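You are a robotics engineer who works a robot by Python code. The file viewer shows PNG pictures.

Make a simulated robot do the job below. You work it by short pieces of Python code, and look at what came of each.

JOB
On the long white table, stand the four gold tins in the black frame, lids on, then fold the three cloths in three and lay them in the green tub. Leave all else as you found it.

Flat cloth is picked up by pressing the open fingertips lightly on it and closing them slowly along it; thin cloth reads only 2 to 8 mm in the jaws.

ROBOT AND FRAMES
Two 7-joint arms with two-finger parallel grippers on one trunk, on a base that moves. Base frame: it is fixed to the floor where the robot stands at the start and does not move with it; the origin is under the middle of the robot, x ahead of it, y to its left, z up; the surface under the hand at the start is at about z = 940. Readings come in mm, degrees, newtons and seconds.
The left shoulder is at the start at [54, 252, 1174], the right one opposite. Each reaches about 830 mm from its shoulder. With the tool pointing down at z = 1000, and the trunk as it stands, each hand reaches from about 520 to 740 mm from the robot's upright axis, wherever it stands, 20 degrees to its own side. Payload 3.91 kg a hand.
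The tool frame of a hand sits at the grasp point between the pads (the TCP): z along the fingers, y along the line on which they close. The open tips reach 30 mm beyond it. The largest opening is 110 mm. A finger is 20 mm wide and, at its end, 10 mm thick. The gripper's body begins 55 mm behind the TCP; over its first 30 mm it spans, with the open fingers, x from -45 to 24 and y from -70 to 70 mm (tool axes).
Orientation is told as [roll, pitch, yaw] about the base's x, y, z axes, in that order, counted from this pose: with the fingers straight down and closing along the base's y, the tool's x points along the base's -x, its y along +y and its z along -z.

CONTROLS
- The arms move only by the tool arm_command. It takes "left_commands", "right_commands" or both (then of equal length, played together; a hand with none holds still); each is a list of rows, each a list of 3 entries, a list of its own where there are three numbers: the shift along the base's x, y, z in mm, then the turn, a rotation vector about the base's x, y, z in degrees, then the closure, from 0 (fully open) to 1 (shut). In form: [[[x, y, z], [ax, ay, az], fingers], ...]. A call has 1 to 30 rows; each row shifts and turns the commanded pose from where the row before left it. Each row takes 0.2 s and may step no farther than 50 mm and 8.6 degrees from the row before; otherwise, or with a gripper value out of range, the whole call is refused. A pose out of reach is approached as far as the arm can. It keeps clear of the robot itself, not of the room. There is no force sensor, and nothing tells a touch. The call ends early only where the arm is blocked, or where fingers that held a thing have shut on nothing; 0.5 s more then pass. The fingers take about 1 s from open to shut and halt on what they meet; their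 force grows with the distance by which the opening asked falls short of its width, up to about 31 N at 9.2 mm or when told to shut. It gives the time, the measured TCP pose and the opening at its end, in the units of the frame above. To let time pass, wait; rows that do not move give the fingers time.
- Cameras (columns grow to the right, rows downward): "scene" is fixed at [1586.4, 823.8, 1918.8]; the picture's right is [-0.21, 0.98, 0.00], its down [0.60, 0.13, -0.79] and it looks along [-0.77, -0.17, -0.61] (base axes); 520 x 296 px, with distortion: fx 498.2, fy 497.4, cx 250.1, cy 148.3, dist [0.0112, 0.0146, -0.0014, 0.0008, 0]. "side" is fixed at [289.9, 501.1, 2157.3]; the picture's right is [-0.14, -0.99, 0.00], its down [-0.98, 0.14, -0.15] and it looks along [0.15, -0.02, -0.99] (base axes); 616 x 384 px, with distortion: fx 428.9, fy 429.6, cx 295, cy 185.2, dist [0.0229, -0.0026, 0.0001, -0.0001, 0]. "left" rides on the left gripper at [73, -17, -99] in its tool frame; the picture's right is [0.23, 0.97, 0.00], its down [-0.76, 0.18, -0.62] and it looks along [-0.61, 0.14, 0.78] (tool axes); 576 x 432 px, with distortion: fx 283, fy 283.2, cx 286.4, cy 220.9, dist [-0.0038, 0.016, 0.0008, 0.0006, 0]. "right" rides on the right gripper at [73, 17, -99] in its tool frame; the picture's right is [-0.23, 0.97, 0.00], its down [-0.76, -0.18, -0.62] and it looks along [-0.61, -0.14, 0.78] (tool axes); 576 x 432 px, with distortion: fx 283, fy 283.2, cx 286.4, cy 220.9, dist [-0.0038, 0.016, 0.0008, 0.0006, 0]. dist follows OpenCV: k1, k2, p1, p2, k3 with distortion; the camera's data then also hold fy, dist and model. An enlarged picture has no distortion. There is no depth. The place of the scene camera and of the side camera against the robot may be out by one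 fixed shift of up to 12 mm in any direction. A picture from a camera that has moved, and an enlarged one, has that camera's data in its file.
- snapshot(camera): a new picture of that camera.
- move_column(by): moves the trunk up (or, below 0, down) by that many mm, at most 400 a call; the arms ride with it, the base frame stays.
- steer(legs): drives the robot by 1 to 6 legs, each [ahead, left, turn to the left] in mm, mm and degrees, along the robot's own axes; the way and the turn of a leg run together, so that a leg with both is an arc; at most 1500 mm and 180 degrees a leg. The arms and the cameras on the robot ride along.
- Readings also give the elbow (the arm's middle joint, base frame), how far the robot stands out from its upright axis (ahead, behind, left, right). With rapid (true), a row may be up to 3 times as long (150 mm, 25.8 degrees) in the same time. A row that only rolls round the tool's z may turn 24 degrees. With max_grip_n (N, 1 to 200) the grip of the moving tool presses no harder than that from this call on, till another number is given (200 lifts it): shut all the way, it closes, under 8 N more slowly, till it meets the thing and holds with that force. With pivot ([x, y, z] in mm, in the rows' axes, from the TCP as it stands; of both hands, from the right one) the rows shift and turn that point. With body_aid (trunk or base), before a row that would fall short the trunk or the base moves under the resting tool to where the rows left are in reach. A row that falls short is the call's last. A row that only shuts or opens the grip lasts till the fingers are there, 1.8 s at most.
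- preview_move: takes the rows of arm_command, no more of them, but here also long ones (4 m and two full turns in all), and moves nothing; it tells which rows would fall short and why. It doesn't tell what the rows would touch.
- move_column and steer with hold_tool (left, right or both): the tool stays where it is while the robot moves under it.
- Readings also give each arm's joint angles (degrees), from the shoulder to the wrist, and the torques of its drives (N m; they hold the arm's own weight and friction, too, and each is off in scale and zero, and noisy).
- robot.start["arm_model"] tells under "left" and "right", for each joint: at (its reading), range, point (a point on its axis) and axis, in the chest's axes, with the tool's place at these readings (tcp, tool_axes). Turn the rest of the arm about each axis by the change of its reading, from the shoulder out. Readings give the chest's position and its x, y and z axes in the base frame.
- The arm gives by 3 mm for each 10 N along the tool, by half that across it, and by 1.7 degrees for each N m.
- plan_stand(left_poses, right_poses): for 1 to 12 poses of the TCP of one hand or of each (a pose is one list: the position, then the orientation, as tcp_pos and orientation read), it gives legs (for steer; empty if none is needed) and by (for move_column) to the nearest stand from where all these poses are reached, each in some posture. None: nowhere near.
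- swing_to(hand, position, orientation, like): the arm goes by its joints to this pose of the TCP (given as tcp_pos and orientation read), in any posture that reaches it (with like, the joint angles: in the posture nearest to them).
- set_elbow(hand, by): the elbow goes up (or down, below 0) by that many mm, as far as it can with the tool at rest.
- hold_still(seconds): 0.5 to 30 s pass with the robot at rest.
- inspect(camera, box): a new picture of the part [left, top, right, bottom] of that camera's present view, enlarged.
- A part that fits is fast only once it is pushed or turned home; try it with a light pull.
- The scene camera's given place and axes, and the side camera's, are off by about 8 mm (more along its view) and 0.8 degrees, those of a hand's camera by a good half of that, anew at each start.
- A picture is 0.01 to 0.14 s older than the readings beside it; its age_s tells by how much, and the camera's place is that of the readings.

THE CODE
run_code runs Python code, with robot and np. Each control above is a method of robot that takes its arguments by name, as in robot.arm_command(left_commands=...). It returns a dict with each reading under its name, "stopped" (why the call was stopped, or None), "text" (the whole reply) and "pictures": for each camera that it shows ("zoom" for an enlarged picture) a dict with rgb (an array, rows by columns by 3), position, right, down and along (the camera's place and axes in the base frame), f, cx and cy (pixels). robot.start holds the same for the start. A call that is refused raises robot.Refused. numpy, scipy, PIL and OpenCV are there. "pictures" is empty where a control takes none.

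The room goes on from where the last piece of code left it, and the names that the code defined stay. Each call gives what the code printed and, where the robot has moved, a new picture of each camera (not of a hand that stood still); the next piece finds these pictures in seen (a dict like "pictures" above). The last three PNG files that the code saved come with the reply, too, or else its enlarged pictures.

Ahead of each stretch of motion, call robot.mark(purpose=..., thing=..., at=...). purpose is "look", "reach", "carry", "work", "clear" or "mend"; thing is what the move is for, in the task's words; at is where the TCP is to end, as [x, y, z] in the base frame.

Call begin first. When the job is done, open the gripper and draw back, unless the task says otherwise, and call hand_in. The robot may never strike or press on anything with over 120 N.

Request:
begin()

```text
The code runs in /workdir/runs/start0.
clock: 0.0
left_tcp_pos: [367.1, 449.9, 1154.7]
left_orientation: [0.1, -0.4, 0.0]
left_finger_gap: 109.9
left_joint angles: [25.6, 113.8, 11.2, 112.3, 117.0, -92.7, 24.9]
left_joint torques: [5.14, 12.46, 8.34, -4.06, 0.11, 0.04, 0.07]
left_elbow: [77.0, 554.0, 1315.1]
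right_tcp_pos: [363.6, 33.0, 1211.0]
right_orientation: [-0.3, 0.3, 0.0]
right_finger_gap: 109.9
right_joint angles: [143.1, 7.9, -83.2, 94.3, -58.8, 98.0, -89.7]
right_joint torques: [14.16, 2.66, 7.59, -3.38, 0.07, -0.03, 0.08]
right_elbow: [341.1, -268.0, 1344.9]
trunk travel left (down, up): [-434.0, 80.0]
robot x, y, heading: [-2.8, 0.4, 0.1]
stands out: [430.0, 280.0, 630.0, 320.0]
chest position: [35.2, -0.2, 1181.7]
chest axes: [[0.921, 0.0, -0.3896], [0.0, 1.0, 0.0], [0.3896, 0.0, 0.921]]
at 0 s; pictures: scene, right, left, side
```

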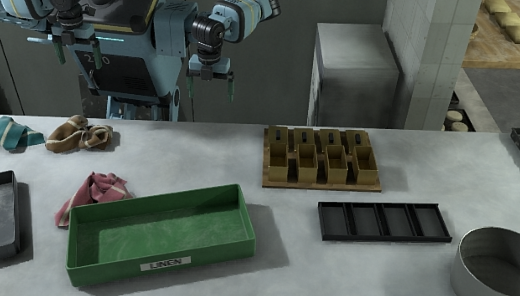

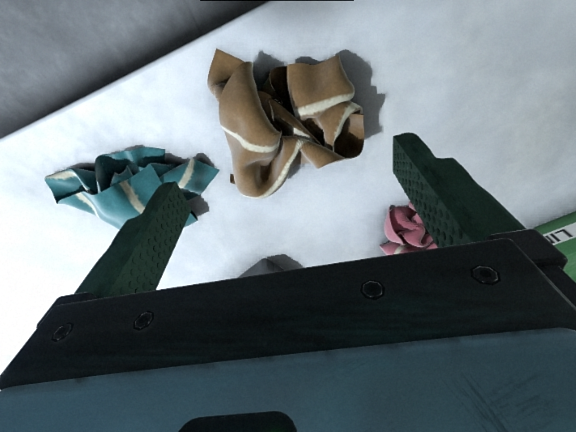

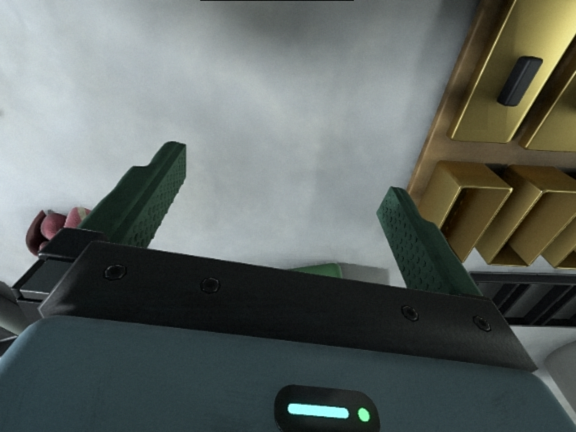

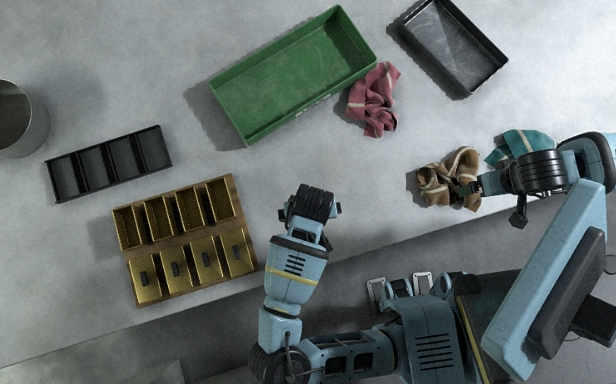

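```python
import numpy as np, cv2, json
from PIL import Image
print(robot.start.keys())
print(robot.start['arm_model'])
for k,p in robot.start['pictures'].items():
    print(k,{a:b for a,b in p.items() if a!='rgb'})
def save(name,rgb,s=1):
    im=Image.fromarray(rgb)
    if s!=1: im=im.resize((int(im.width*s),int(im.height*s)),Image.LANCZOS)
    im.save(name)
r1=robot.inspect(camera='side',box=[100,160,280,320])
r2=robot.inspect(camera='side',box=[35,110,185,215])
r3=robot.inspect(camera='scene',box=[250,110,400,200])
for r in (r1,r2,r3):
    p=r['pictures']['zoom']; print(p['rgb'].shape,{a:b for a,b in p.items() if a!='rgb'})
```

```text
dict_keys(['stopped', 'text', 'clock', 'left_tcp_pos', 'left_orientation', 'left_finger_gap', 'left_joint angles', 'left_joint torques', 'left_elbow', 'right_tcp_pos', 'right_orientation', 'right_finger_gap', 'right_joint angles', 'right_joint torques', 'right_elbow', 'trunk travel left (down, up)', 'robot x, y, heading', 'stands out', 'chest position', 'chest axes', 'pictures', 'arm_model'])
{'left': {'at': [25.58, 113.81, 11.23, 112.35, 117.0, -92.72, 24.89], 'range': [[-66.0, 170.0], [-23.0, 147.0], [-147.0, 147.0], [2.0, 144.0], [-164.0, 164.0], [-115.0, 115.0], [-172.0, 172.0]], 'point': [[20.0, 182.0, 0.0], [20.0, 252.0, 0.0], [2.6, 343.3, 36.4], [-13.8, 554.1, 138.7], [70.6, 537.3, 195.0], [240.5, 449.4, 278.9], [262.3, 449.5, 228.4]], 'axis': [[0.0, -1.0, 0.0], [0.902, 0.0, 0.4317], [0.1743, -0.9149, -0.3641], [0.5631, 0.3959, -0.7254], [-0.8134, 0.4206, -0.4018], [-0.3857, -0.9071, -0.1687], [-0.3964, -0.0022, 0.9181]], 'slides': [False, False, False, False, False, False, False], 'tcp': [315.8, 449.8, 104.5], 'tool_axes': [[-0.9181, 0.0001, -0.3964], [-0.0007, 1.0, 0.0021], [0.3964, 0.0022, -0.9181]]}, 'right': {'at': [143.06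, 7.9, -83.19, 94.28, -58.77, 98.02, -89.66], 'range': [[-66.0, 170.0], [-23.0, 147.0], [-147.0, 147.0], [2.0, 144.0], [-164.0, 164.0], [-115.0, 115.0], [-172.0, 172.0]], 'point': [[20.0, -182.0, 0.0], [20.0, -252.0, 0.0], [79.4, -265.7, 79.0], [217.7, -268.2, 268.9], [229.9, -172.7, 304.8], [217.9, 34.3, 330.1], [239.1, 34.0, 279.3]], 'axis': [[0.0, -1.0, 0.0], [0.7993, 0.0, -0.6009], [0.5952, -0.1374, 0.7917], [-0.8034, -0.1175, 0.5837], [-0.0572, 0.991, 0.1207], [-0.9233, -0.0065, -0.384], [0.3841, -0.0061, -0.9233]], 'slides': [False, False, False, False, False, False, False], 'tcp': [290.9, 33.2, 154.6], 'tool_axes': [[-0.9233, -0.0006, -0.3841], [0.0017, 1.0, -0.0058], [0.3841, -0.0061, -0.9233]]}}
scene {'position': array([1586.4,  823.8, 1918.8]), 'right': array([-0.2121,  0.9772,  0.    ]), 'down': array([ 0.6005,  0.1303, -0.789 ]), 'along': array([-0.771 , -0.1674, -0.6145]), 'f': 498.2, 'cx': 250.1, 'cy': 148.3, 'fy': 497.4, 'dist': array([ 0.0112,  0.0146, -0.0014,  0.0008,  0.    ]), 'model': 'radial', 'age_s': 0.086}
right {'position': array([ 290.7,   50.3, 1309.9]), 'right': array([ 0.2275,  0.9738, -0.008 ]), 'down': array([ 0.7659, -0.1738,  0.619 ]), 'along': array([ 0.6014, -0.147 , -0.7853]), 'f': 283.0, 'cx': 286.4, 'cy': 220.9, 'fy': 283.2, 'dist': array([-0.0038,  0.016 ,  0.0008,  0.0006,  0.    ]), 'model': 'radial', 'age_s': 0.041}
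left {'position': array([ 293.5,  431.6, 1253.3]), 'right': array([-0.2263,  0.9741, -0.    ]), 'down': array([0.7577, 0.1761, 0.6285]), 'along': array([ 0.6121,  0.1421, -0.7778]), 'f': 283.0, 'cx': 286.4, 'cy': 220.9, 'fy': 283.2, 'dist': array([-0.0038,  0.016 ,  0.0008,  0.0006,  0.    ]), 'model': 'radial', 'age_s': 0.025}
side {'position': array([ 289.9,  501.1, 2157.3]), 'right': array([-0.1403, -0.9901,  0.    ]), 'down': array([-0.9784,  0.1386, -0.1535]), 'along': array([ 0.152 , -0.0215, -0.9882]), 'f': 428.9, 'cx': 295.0, 'cy': 185.2, 'fy': 429.6, 'dist': array([ 0.0229, -0.0026,  0.0001, -0.0001,  0.    ]), 'model': 'radial', 'age_s': 0.037}
(385, 616, 3) {'position': array([ 289.9,  501.1, 2157.3]), 'right': array([-0.1403, -0.9901,  0.    ]), 'down': array([-0.9784,  0.1386, -0.1535]), 'along': array([ 0.152 , -0.0215, -0.9882]), 'f': 1035.9, 'cx': 560.4, 'cy': 60.7, 'age_s': 0.037}
(385, 616, 3) {'position': array([ 289.9,  501.1, 2157.3]), 'right': array([-0.1403, -0.9901,  0.    ]), 'down': array([-0.9784,  0.1386, -0.1535]), 'along': array([ 0.152 , -0.0215, -0.9882]), 'f': 1578.5, 'cx': 984.4, 'cy': 275.6, 'age_s': 0.037}
(295, 520, 3) {'position': array([1586.4,  823.8, 1918.8]), 'right': array([-0.2121,  0.9772,  0.    ]), 'down': array([ 0.6005,  0.1303, -0.789 ]), 'along': array([-0.771 , -0.1674, -0.6145]), 'f': 1631.9, 'cx': 15.0, 'cy': 125.6, 'age_s': 0.086}
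at 0 s; pictures: 002_zoom.png, 003_zoom.png, 004_zoom.png
```

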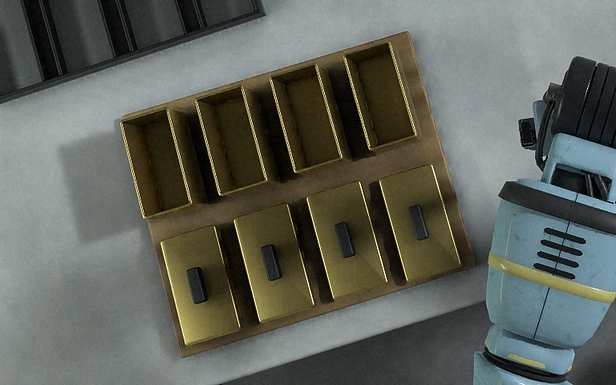

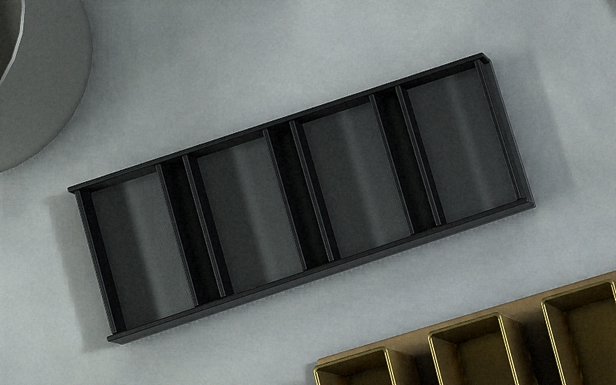

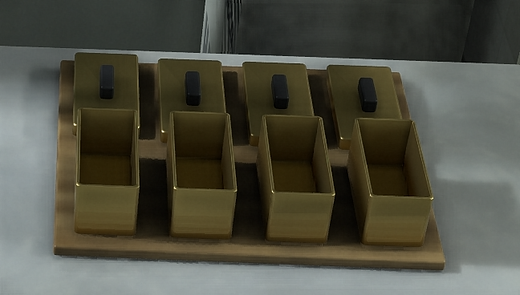

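```python
Z={}
def zoom(name,cam,box,s=2):
    r=robot.inspect(camera=cam,box=box)
    p=r['pictures']['zoom']; Z[name]=p
    save(name+'.png',p['rgb'],s)
    return p
def ray(p,u,v):
    if 'dist' in p:
        K=np.array([[p['f'],0,p['cx']],[0,p.get('fy',p['f']),p['cy']],[0,0,1]])
        x,y=cv2.undistortPoints(np.array([[[u,v]]],float),K,np.array(p['dist']))[0,0]
    else:
        x=(u-p['cx'])/p['f']; y=(v-p['cy'])/p['f']
    d=np.array(p['along'])+x*np.array(p['right'])+y*np.array(p['down'])
    return np.array(p['position'],float),d/np.linalg.norm(d)
def onz(p,u,v,z):
    o,d=ray(p,u,v); return o+d*(z-o[2])/d[2]
def proj(p,X):
    X=np.atleast_2d(np.array(X,float))-p['position']
    c=np.stack([X@p['right'],X@p['down'],X@p['along']],1)
    if 'dist' in p:
        K=np.array([[p['f'],0,p['cx']],[0,p.get('fy',p['f']),p['cy']],[0,0,1]])
        return cv2.projectPoints(c,np.zeros(3),np.zeros(3),K,np.array(p['dist']))[0][:,0]
    return np.stack([p['cx']+p['f']*c[:,0]/c[:,2],p['cy']+p['f']*c[:,1]/c[:,2]],1)
def tri(obs):
    A=np.zeros((3,3));b=np.zeros(3);R=[]
    for p,u,v in obs:
        o,d=ray(p,u,v);M=np.eye(3)-np.outer(d,d);A+=M;b+=M@o;R.append((o,M))
    X=np.linalg.solve(A,b)
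    return X,[round(float(np.linalg.norm(M@(X-o))),1) for o,M in R]
np.set_printoptions(precision=1,suppress=True)
zoom('sc_tins','scene',[255,118,390,195])
zoom('sc_frame','scene',[310,180,465,260])
zoom('sd_tins','side',[105,168,265,312])
```

```text
at 0 s; pictures: sc_tins.png, sc_frame.png, sd_tins.png
```

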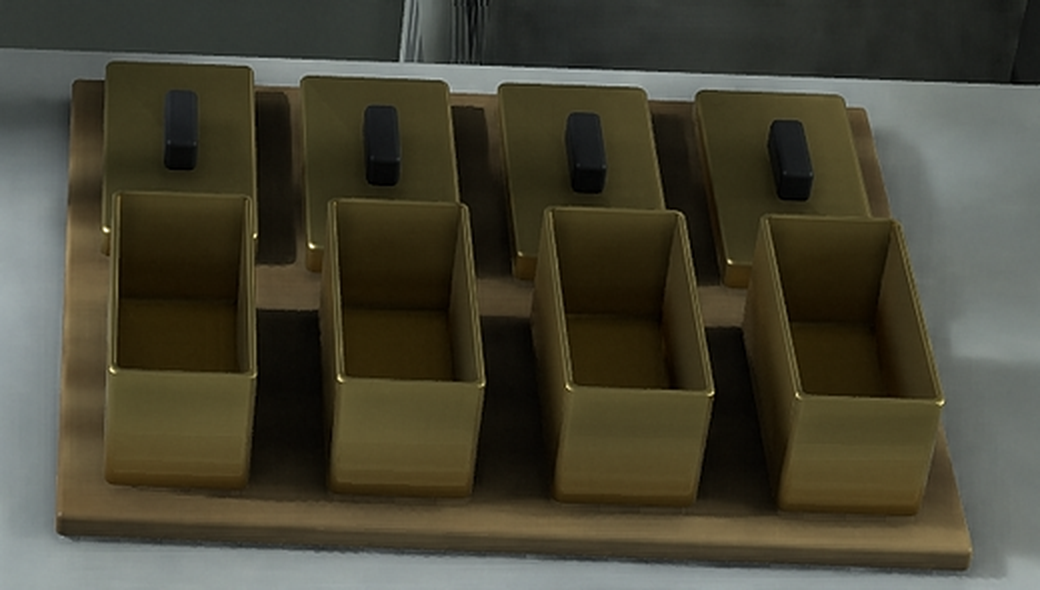

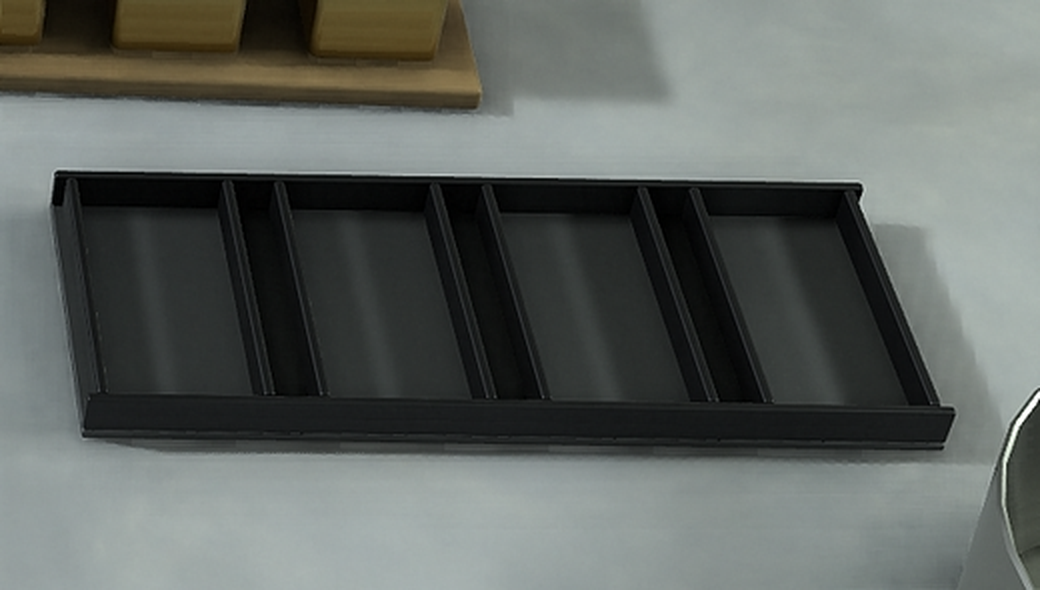

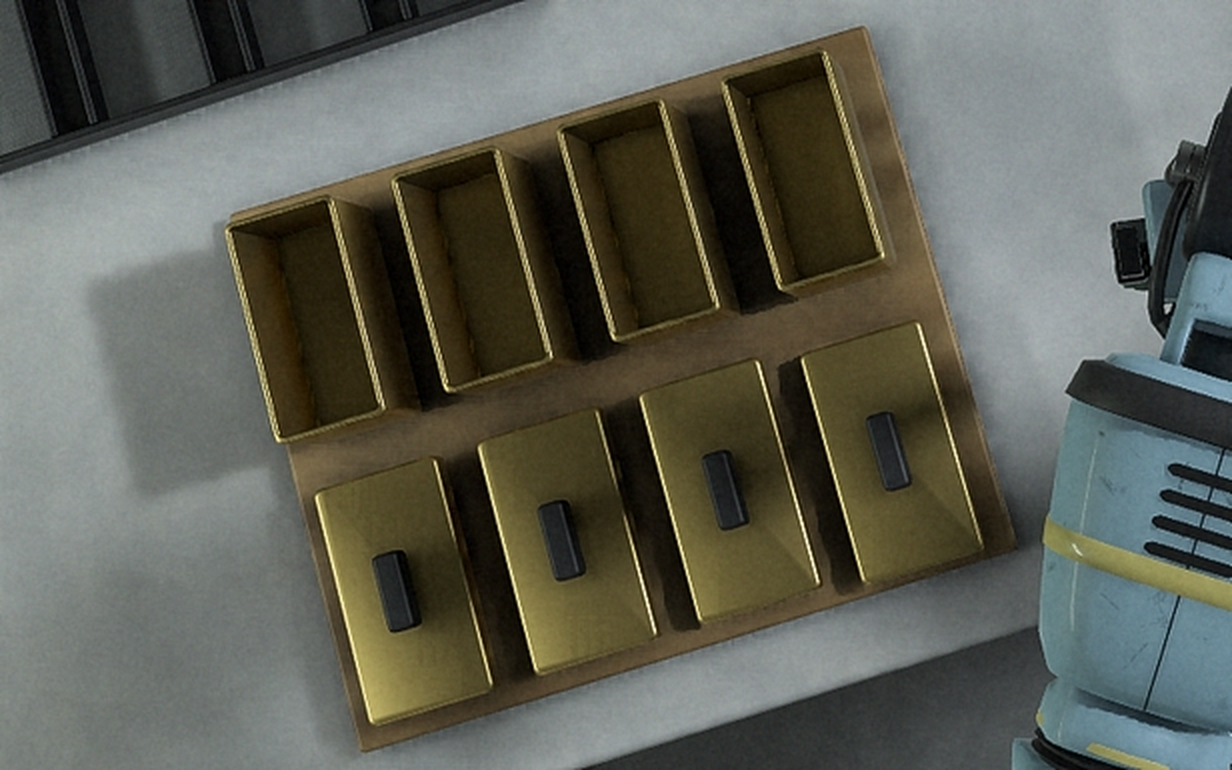

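```python
def o2(name,u,v,s=2): return (Z[name],(u+.5)/s-.5,(v+.5)/s-.5)
# order: near-right(-y), near-left(+y), far-left, far-right
sc_t=[[(114,194),(251,197),(254,373),(110,370)],[(329,201),(466,205),(485,383),(339,378)],[(547,209),(683,213),(713,393),(568,389)],[(763,216),(899,219),(944,402),(799,396)]]
sd_t=[[(885,261),(781,291),(724,80),(826,52)],[(719,309),(616,340),(559,128),(661,101)],[(551,359),(447,391),(393,179),(495,150)],[(384,410),(279,441),(227,228),(329,198)]]
for a,b in zip(sc_t,sd_t):
    P=[]
    for (u,v),(u2,v2) in zip(a,b):
        X,e=tri([o2('sc_tins',u,v),o2('sd_tins',u2,v2)]);P.append(X);print(X,e)
    P=np.array(P);print(' c',P.mean(0),'w',np.linalg.norm(P[0]-P[1]),np.linalg.norm(P[2]-P[3]),'l',np.linalg.norm(P[0]-P[3]),np.linalg.norm(P[1]-P[2]),'yaw',np.degrees(np.arctan2(*(P[2]+P[3]-P[0]-P[1])[[1,0]])))
print('lids')
sc_l=[[(106,63),(252,66),(257,237),(104,234)],[(302,77),(449,81),None,(308,247)],[(499,85),(646,88),None,(518,258)],[(695,91),(843,96),None,(725,263)]]
sd_l=[[(983,551),(865,585),(800,355),(920,322)],[(821,587),(701,623),(639,394),(757,360)],[(658,637),(537,674),(478,443),(598,409)],[(493,688),(371,725),(315,493),(437,457)]]
for a,b in zip(sc_l,sd_l):
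    for s,(u2,v2) in zip(a,b):
        if s: print(*tri([o2('sc_tins',*s),o2('sd_tins',u2,v2)]))
    print()
print('knobs')
for s,d in zip([(181,117),(382,132),(586,140),(790,147)],[(885,451),(722,489),(558,539),(393,590)]):
    print(*tri([o2('sc_tins',*s),o2('sd_tins',*d)]))
print('board')
for s,d in zip([(73,81),(869,109),(971,551),(57,516)],[(1016,546),(361,751),(229,213),(866,27)]):
    print(*tri([o2('sc_tins',*s),o2('sd_tins',*d)]))
zoom('sd_frame','side',[38,115,182,212])
zoom('sd_cl','side',[330,50,570,220])
zoom('sd_tub','side',[190,0,410,160])
```

```text
[ 406.5  636.5 1010.3] [9.4, 9.4]
[ 398.6  689.3 1011.8] [9.2, 9.2]
[ 507.5  706.4 1013.9] [8.2, 8.2]
[ 515.1  654.1 1012. ] [8.4, 8.4]
 c [ 456.9  671.6 1012. ] w 53.46192657318913 52.884818481033534 l 109.98756659591506 110.20882999559234 yaw 9.062784892990816
[ 394.2  720.1 1011.8] [9.8, 9.8]
[ 385.8  772.4 1012.4] [9.4, 9.4]
[ 494.7  790.5 1014.1] [8.5, 8.5]
[ 501.6  738.1 1012.7] [9.1, 9.1]
 c [ 444.1  755.3 1012.8] w 52.95566747042942 52.78956108953498 l 108.9853483866293 110.31758487676487 yaw 9.472607957631238
[ 381.1  804.3 1012.5] [10.2, 10.2]
[ 372.5  856.3 1012.9] [10.2, 10.2]
[ 480.7  873.8 1013.6] [9.6, 9.6]
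[ 488.6  822.  1012.5] [10.0, 10.0]
 c [ 430.7  839.1 1012.9] w 52.70953294881764 52.383212781522886 l 108.90533100297569 109.605937011835 yaw 9.301222656074954
[ 367.6  887.2 1013.2] [10.6, 10.6]
[ 359.6  938.9 1014.5] [10.6, 10.6]
[ 467.6  957.  1014. ] [10.0, 10.0]
[ 475.6  905.3 1014. ] [10.3, 10.3]
 c [ 417.6  922.1 1013.9] w 52.2770686471914 52.30569487626745 l 109.5180375714668 109.47680752760654 yaw 9.535462380141126
lids
[258.2 608.5 966.6] [11.3, 11.3]
[249.7 670.  968.7] [10.6, 10.6]
[368.9 689.9 969.4] [10.0, 10.0]
[377.2 627.9 966.5] [9.3, 9.3]

[251.8 692.1 967.9] [10.8, 10.8]
[242.5 753.8 969.1] [10.6, 10.6]
[369.6 711.5 968.7] [10.6, 10.6]

[238.8 775.6 968. ] [11.3, 11.3]
[229.3 837.1 969.6] [11.3, 11.3]
[356.1 794.9 967.2] [10.6, 10.6]

[225.7 858.6 969.3] [12.3, 12.3]
[216.3 920.3 969.9] [12.3, 12.3]
[343.3 877.1 969.4] [11.3, 11.3]

knobs
[314.5 649.7 984.5] [10.8, 10.8]
[307.1 732.6 985. ] [10.9, 10.9]
[294.  815.7 985.3] [11.3, 11.3]
[280.7 898.5 985.9] [11.9, 11.9]
board
[257.8 593.4 954.2] [10.5, 10.5]
[203.2 932.2 955.5] [11.7, 11.7]
[483.9 976.7 958.9] [11.1, 11.1]
[536.6 639.4 955.4] [8.6, 8.6]
at 0 s; pictures: sd_frame.png, sd_cl.png, sd_tub.png
```

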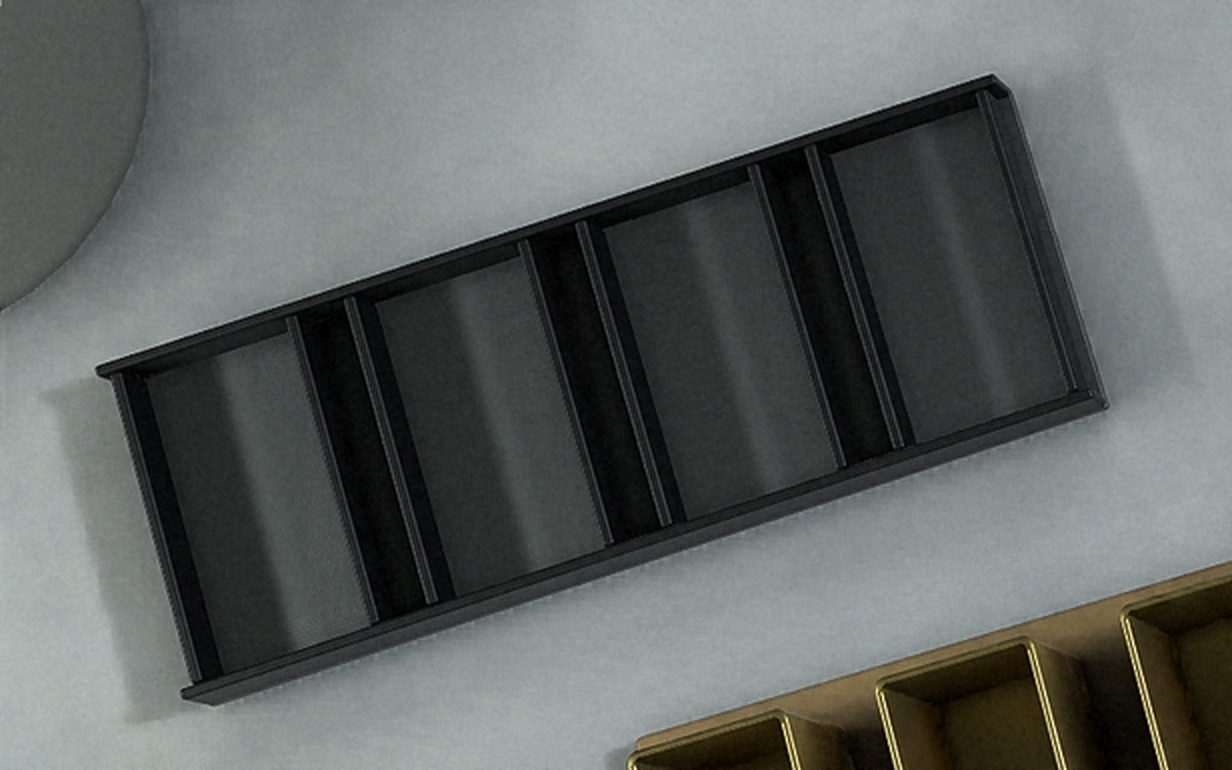

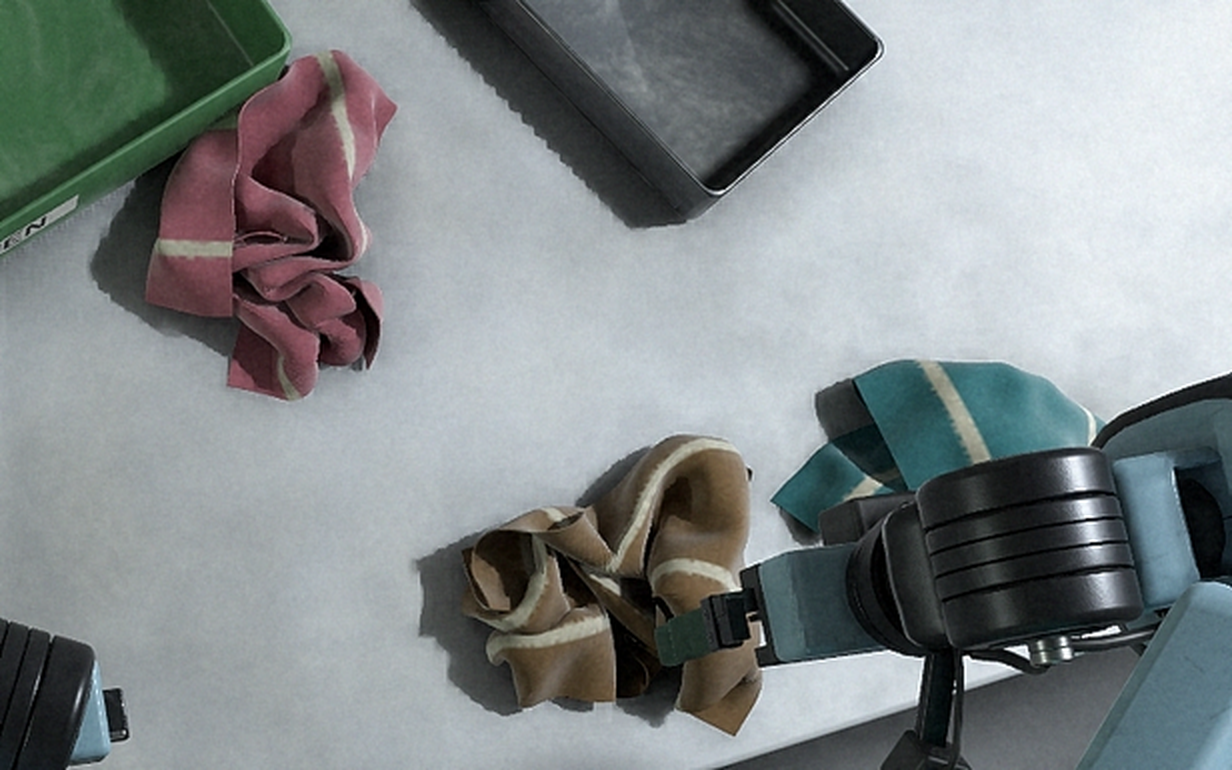

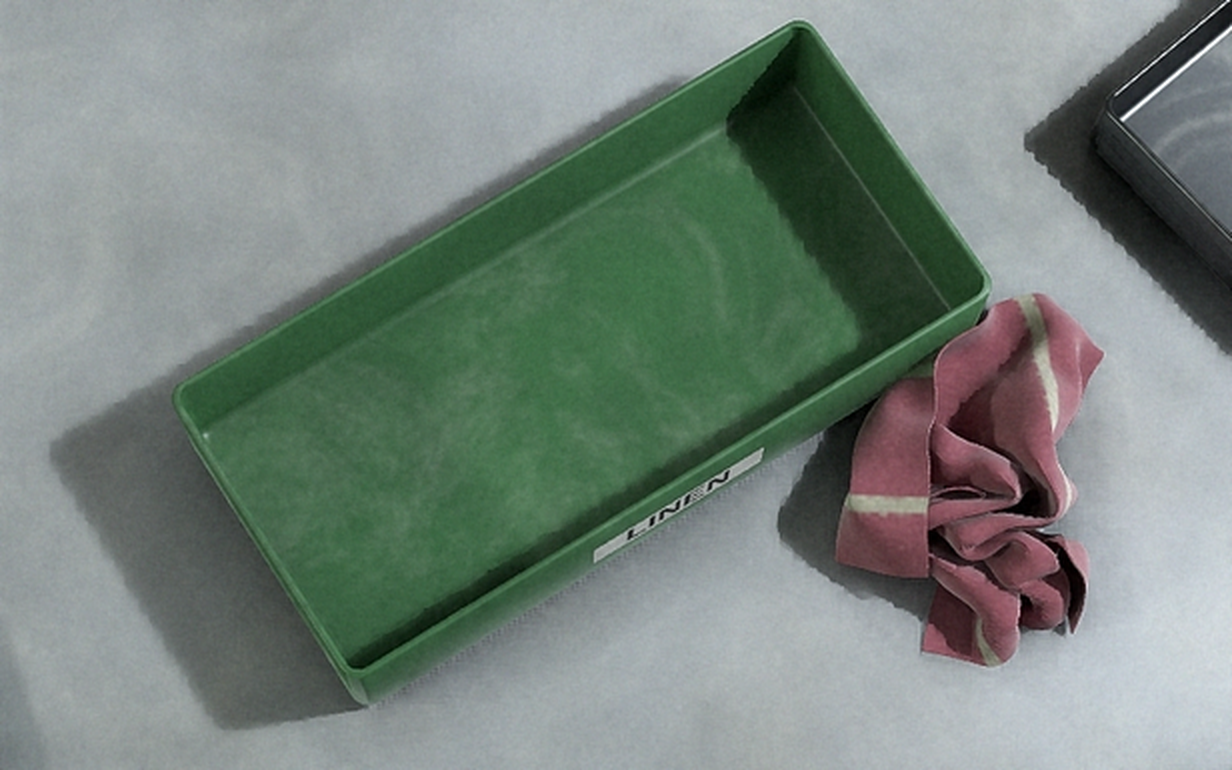

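```python
S0=robot.start['pictures']
zoom('sc_all','scene',[0,0,520,296],2.5)
zoom('sd_all','side',[0,0,616,384],2.2)
zoom('sd_floor','side',[0,250,330,384],2)
```

```text
at 0 s; pictures: sc_all.png, sd_all.png, sd_floor.png
```

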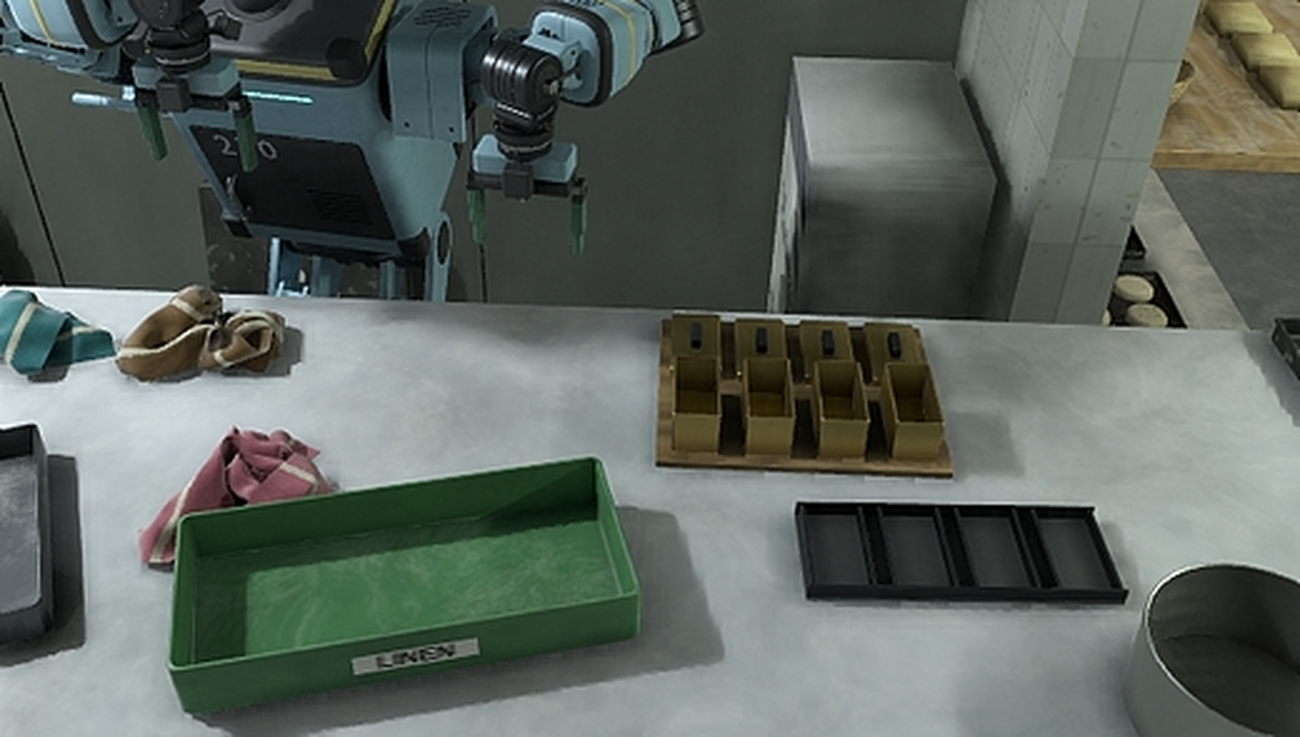

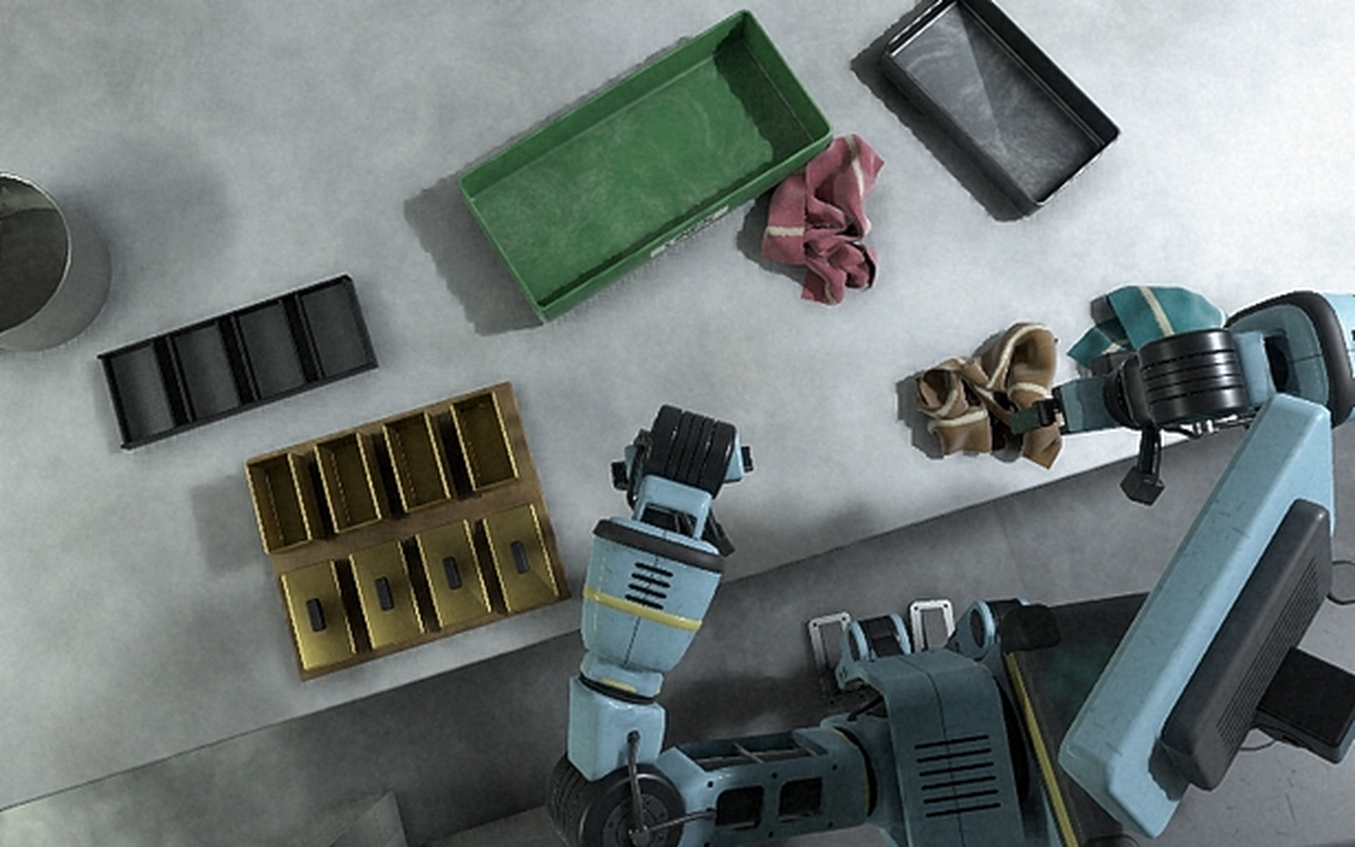

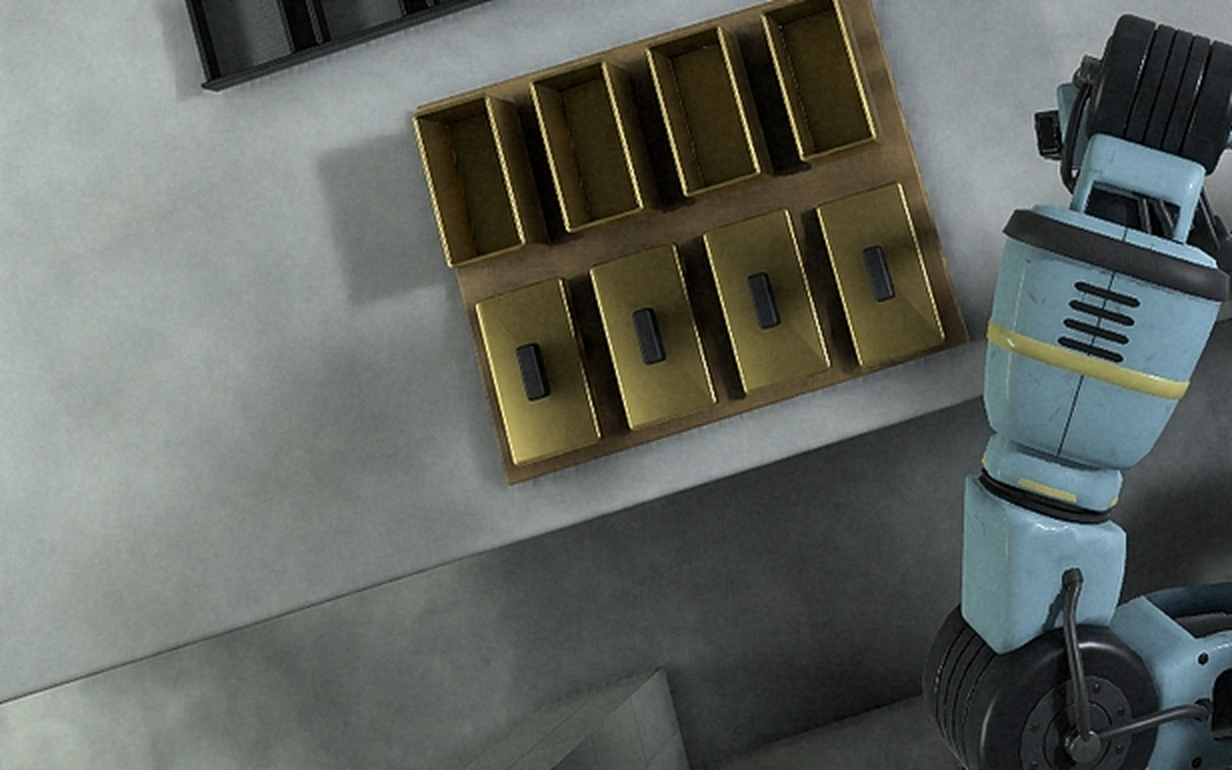

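```python
print('wall corner floor',onz(*o2('sd_floor',663,669),0))
for uv in [(470,765),(690,770),(720,760),(920,697)]: print(uv,onz(*o2('sd_floor',*uv),0))
print('table edge')
for uv in [(0,808),(580,632),(725,582),(1230,440)]: print(onz(*o2('sd_all',*uv,2.2),940))
for uv in [(0,285),(660,311),(1260,329)]: print(onz(*o2('sc_all',*uv,2.5),940))
print('cab')
for z in (700,850,950,1100):
    print(z,[onz(*o2('sc_all',*uv,2.5),z).round() for uv in [(795,57),(952,63),(995,178),(805,165)]])
print('wall edge')
for uv in [(1013,318),(1095,0),(1108,322),(1200,0)]:
    o,d=ray(*o2('sc_all',*uv,2.5)); print(uv,[ (o+d*(x-o[0])/d[0]).round() for x in (0,-100,-200)])
zoom('sc_lf','scene',[170,45,255,110])
zoom('sc_rf','scene',[35,15,120,80])
zoom('sd_rf','side',[440,150,560,230])
```

```text
wall corner floor [-125.  1121.4    0. ]
(470, 765) [-205.7 1373.6    0. ]
(690, 770) [-250.5 1099.7    0. ]
(720, 760) [-244.  1061.1    0. ]
(920, 697) [-204.4  802.1    0. ]
table edge
[ 102.4 1325.6  940. ]
[210.6 601.  940. ]
[246.  412.4 940. ]
[ 332.6 -258.8  940. ]
[ 355.2 -345.6  940. ]
[220.6 573.4 940. ]
[  91.2 1366.6  940. ]
cab
700 [array([-1202.,   624.,   700.]), array([-1246.,   987.,   700.]), array([-707., 1076.,  700.]), array([-680.,  701.,  700.])]
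850 [array([-859.,  649.,  850.]), array([-898.,  967.,  850.]), array([-425., 1045.,  850.]), array([-401.,  716.,  850.])]
950 [array([-630.,  665.,  950.]), array([-665.,  953.,  950.]), array([-236., 1024.,  950.]), array([-215.,  726.,  950.])]
1100 [array([-287.,  690., 1100.]), array([-317.,  933., 1100.]), array([  46.,  993., 1100.]), array([  64.,  741., 1100.])]
wall edge
(1013, 318) [array([   0., 1065.,  849.]), array([-100., 1080.,  781.]), array([-200., 1095.,  714.])]
(1095, 0) [array([   0., 1073., 1334.]), array([-100., 1089., 1297.]), array([-200., 1105., 1261.])]
(1108, 322) [array([   0., 1197.,  862.]), array([-100., 1220.,  795.]), array([-200., 1244.,  728.])]
(1200, 0) [array([   0., 1194., 1344.]), array([-100., 1218., 1308.]), array([-200., 1241., 1272.])]
at 0 s; pictures: sc_lf.png, sc_rf.png, sd_rf.png
```

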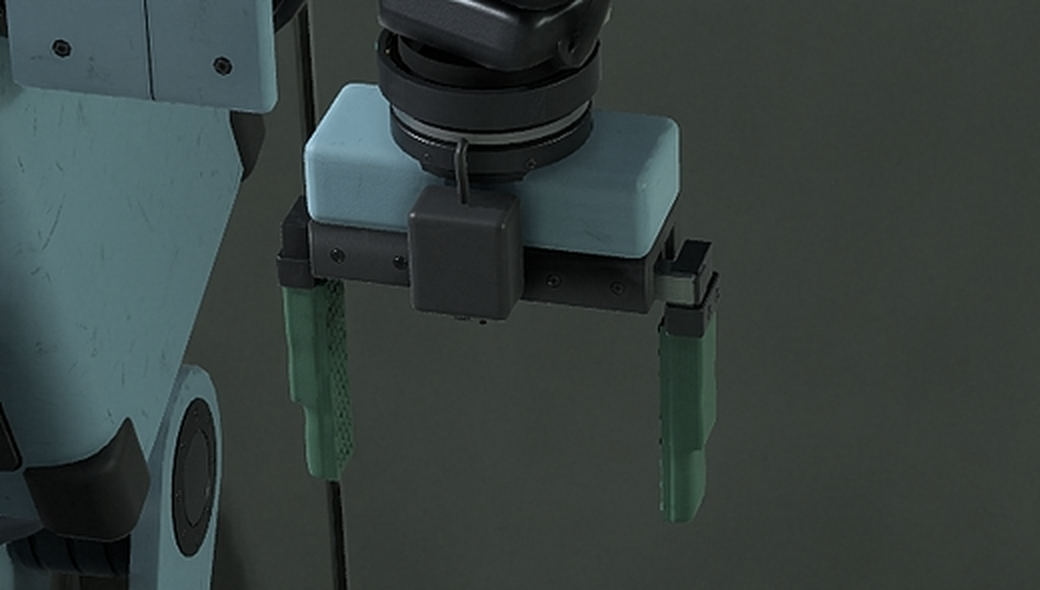

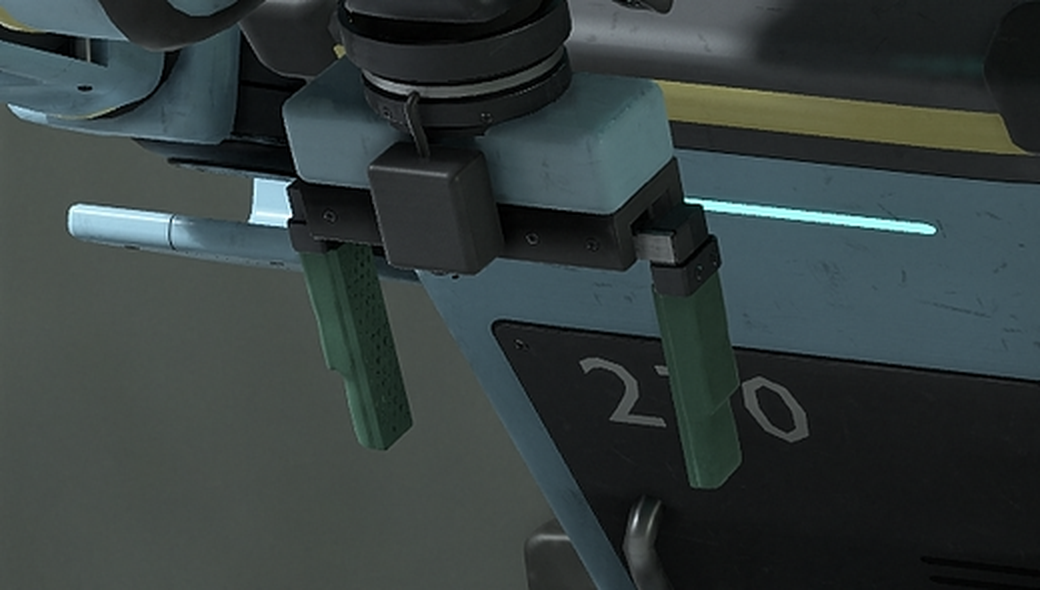

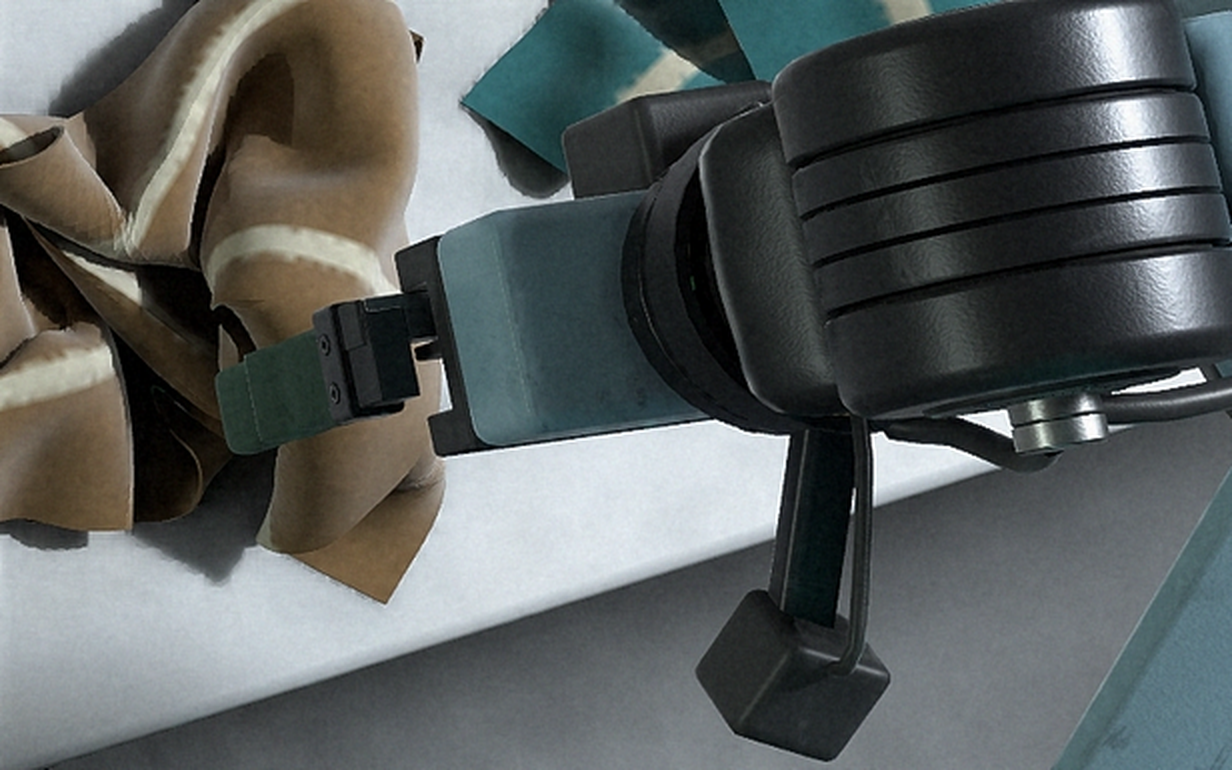

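```python
zoom('l0_tins','left',[400,0,576,150],2)
zoom('l0_tins2','left',[400,140,576,330],2)
zoom('r0_cl','right',[30,30,390,250],2)
```

```text
at 0 s; pictures: l0_tins.png, l0_tins2.png, r0_cl.png
```

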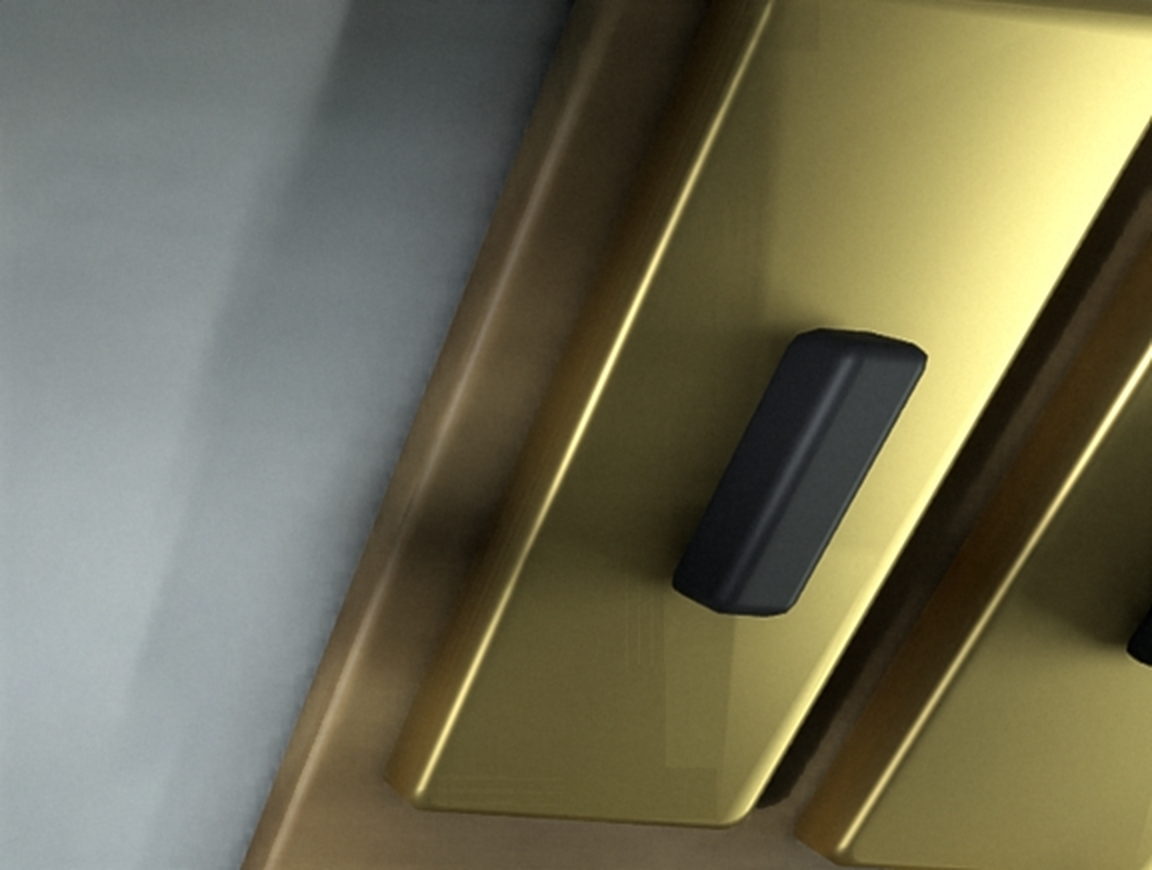

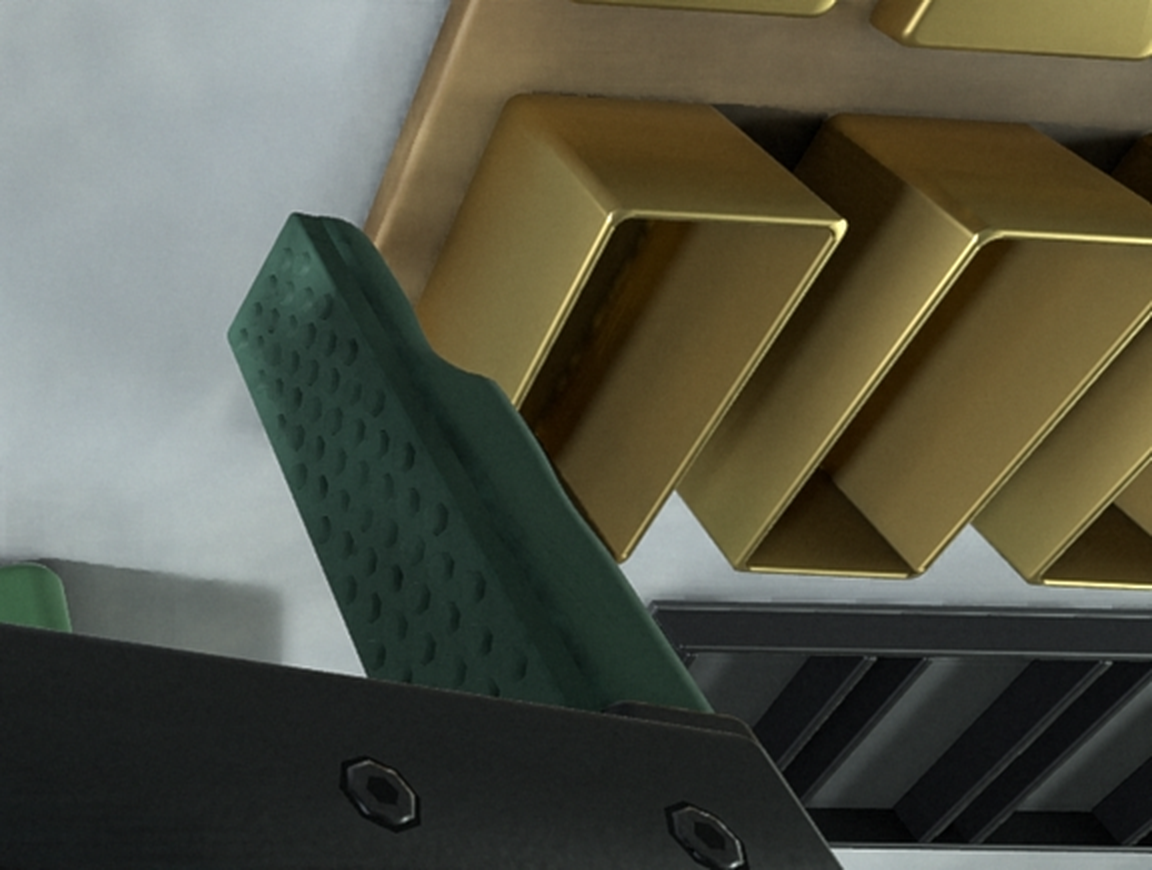

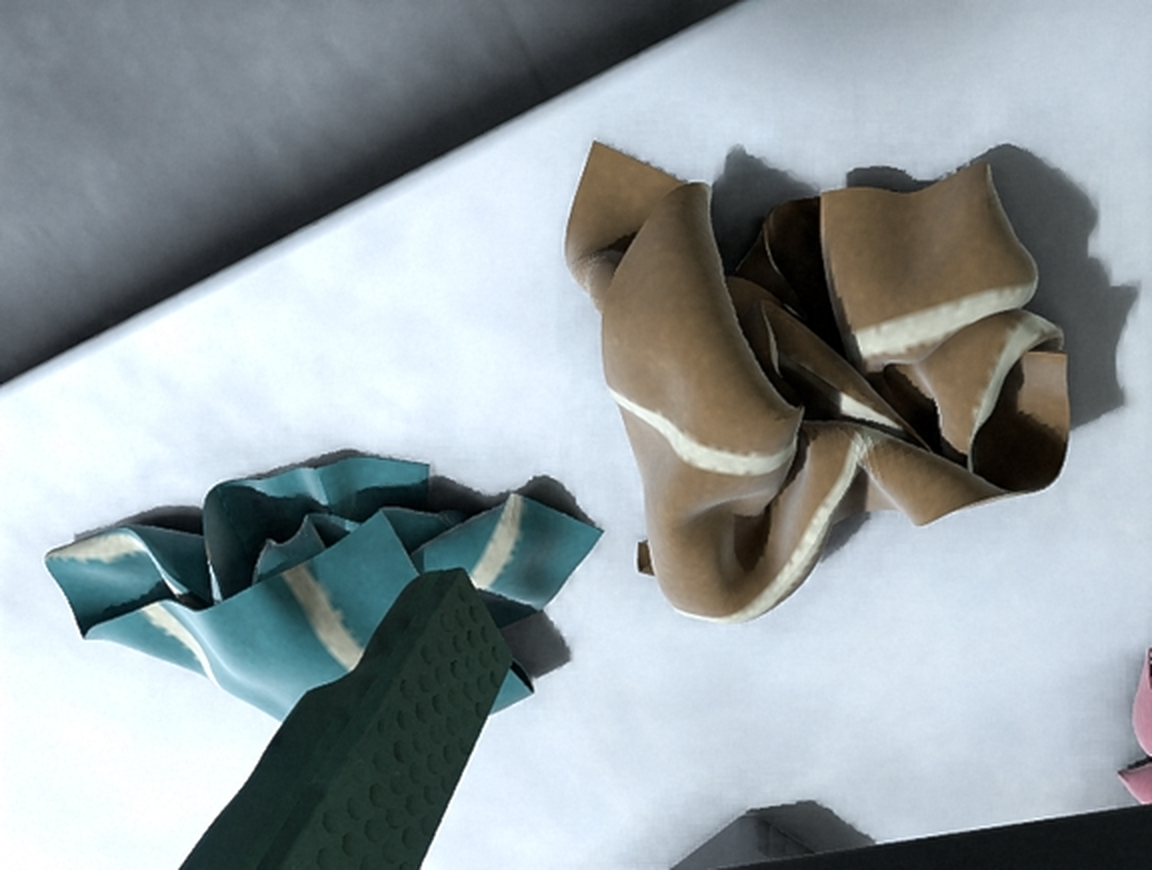

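```python
a=zoom('l0_f1','left',[130,120,226,192],1)
b=zoom('l0_f2','left',[350,165,446,237],1)
c=zoom('r0_f1','right',[130,160,226,232],1)
d=zoom('r0_f2','right',[360,115,456,187],1)
import os
for n in ['l0_f1','l0_f2','r0_f1','r0_f2']: os.remove(n+'.png')
Image.fromarray(np.vstack([np.hstack([a['rgb'],b['rgb']]),np.hstack([c['rgb'],d['rgb']])])).save('f.png')
from scipy.spatial.transform import Rotation as Rot
R0=np.diag([-1.,1,-1])
def Rtool(o): return Rot.from_euler('xyz',o,degrees=True).as_matrix()@R0
def toolpt(r,h,p): return np.array(r[h+'_tcp_pos'])+Rtool(r[h+'_orientation'])@np.array(p,float)
st=robot.start
for h,ps in (('left',(a,b)),('right',(c,d))):
    print(toolpt(st,h,[73,-17 if h=='left' else 17,-99]),ps[0]['position'])
    for p,y in zip(ps,(-55,55)):
        print(h,y,proj(p,[toolpt(st,h,[x,y,30]) for x in (10,-10)]))
```

```text
[ 293.4  432.7 1253.2] [ 293.5  431.6 1253.3]
left -55 [[303.5 112.6]
 [303.7 330.6]]
left 55 [[266.3 114.8]
 [170.  291.9]]
[ 291.1   50.5 1310.3] [ 290.7   50.3 1309.9]
right -55 [[310.6 151.8]
 [405.5 328.3]]
right 55 [[218.2 148.7]
 [216.4 367.6]]
at 0 s; pictures: f.png
```

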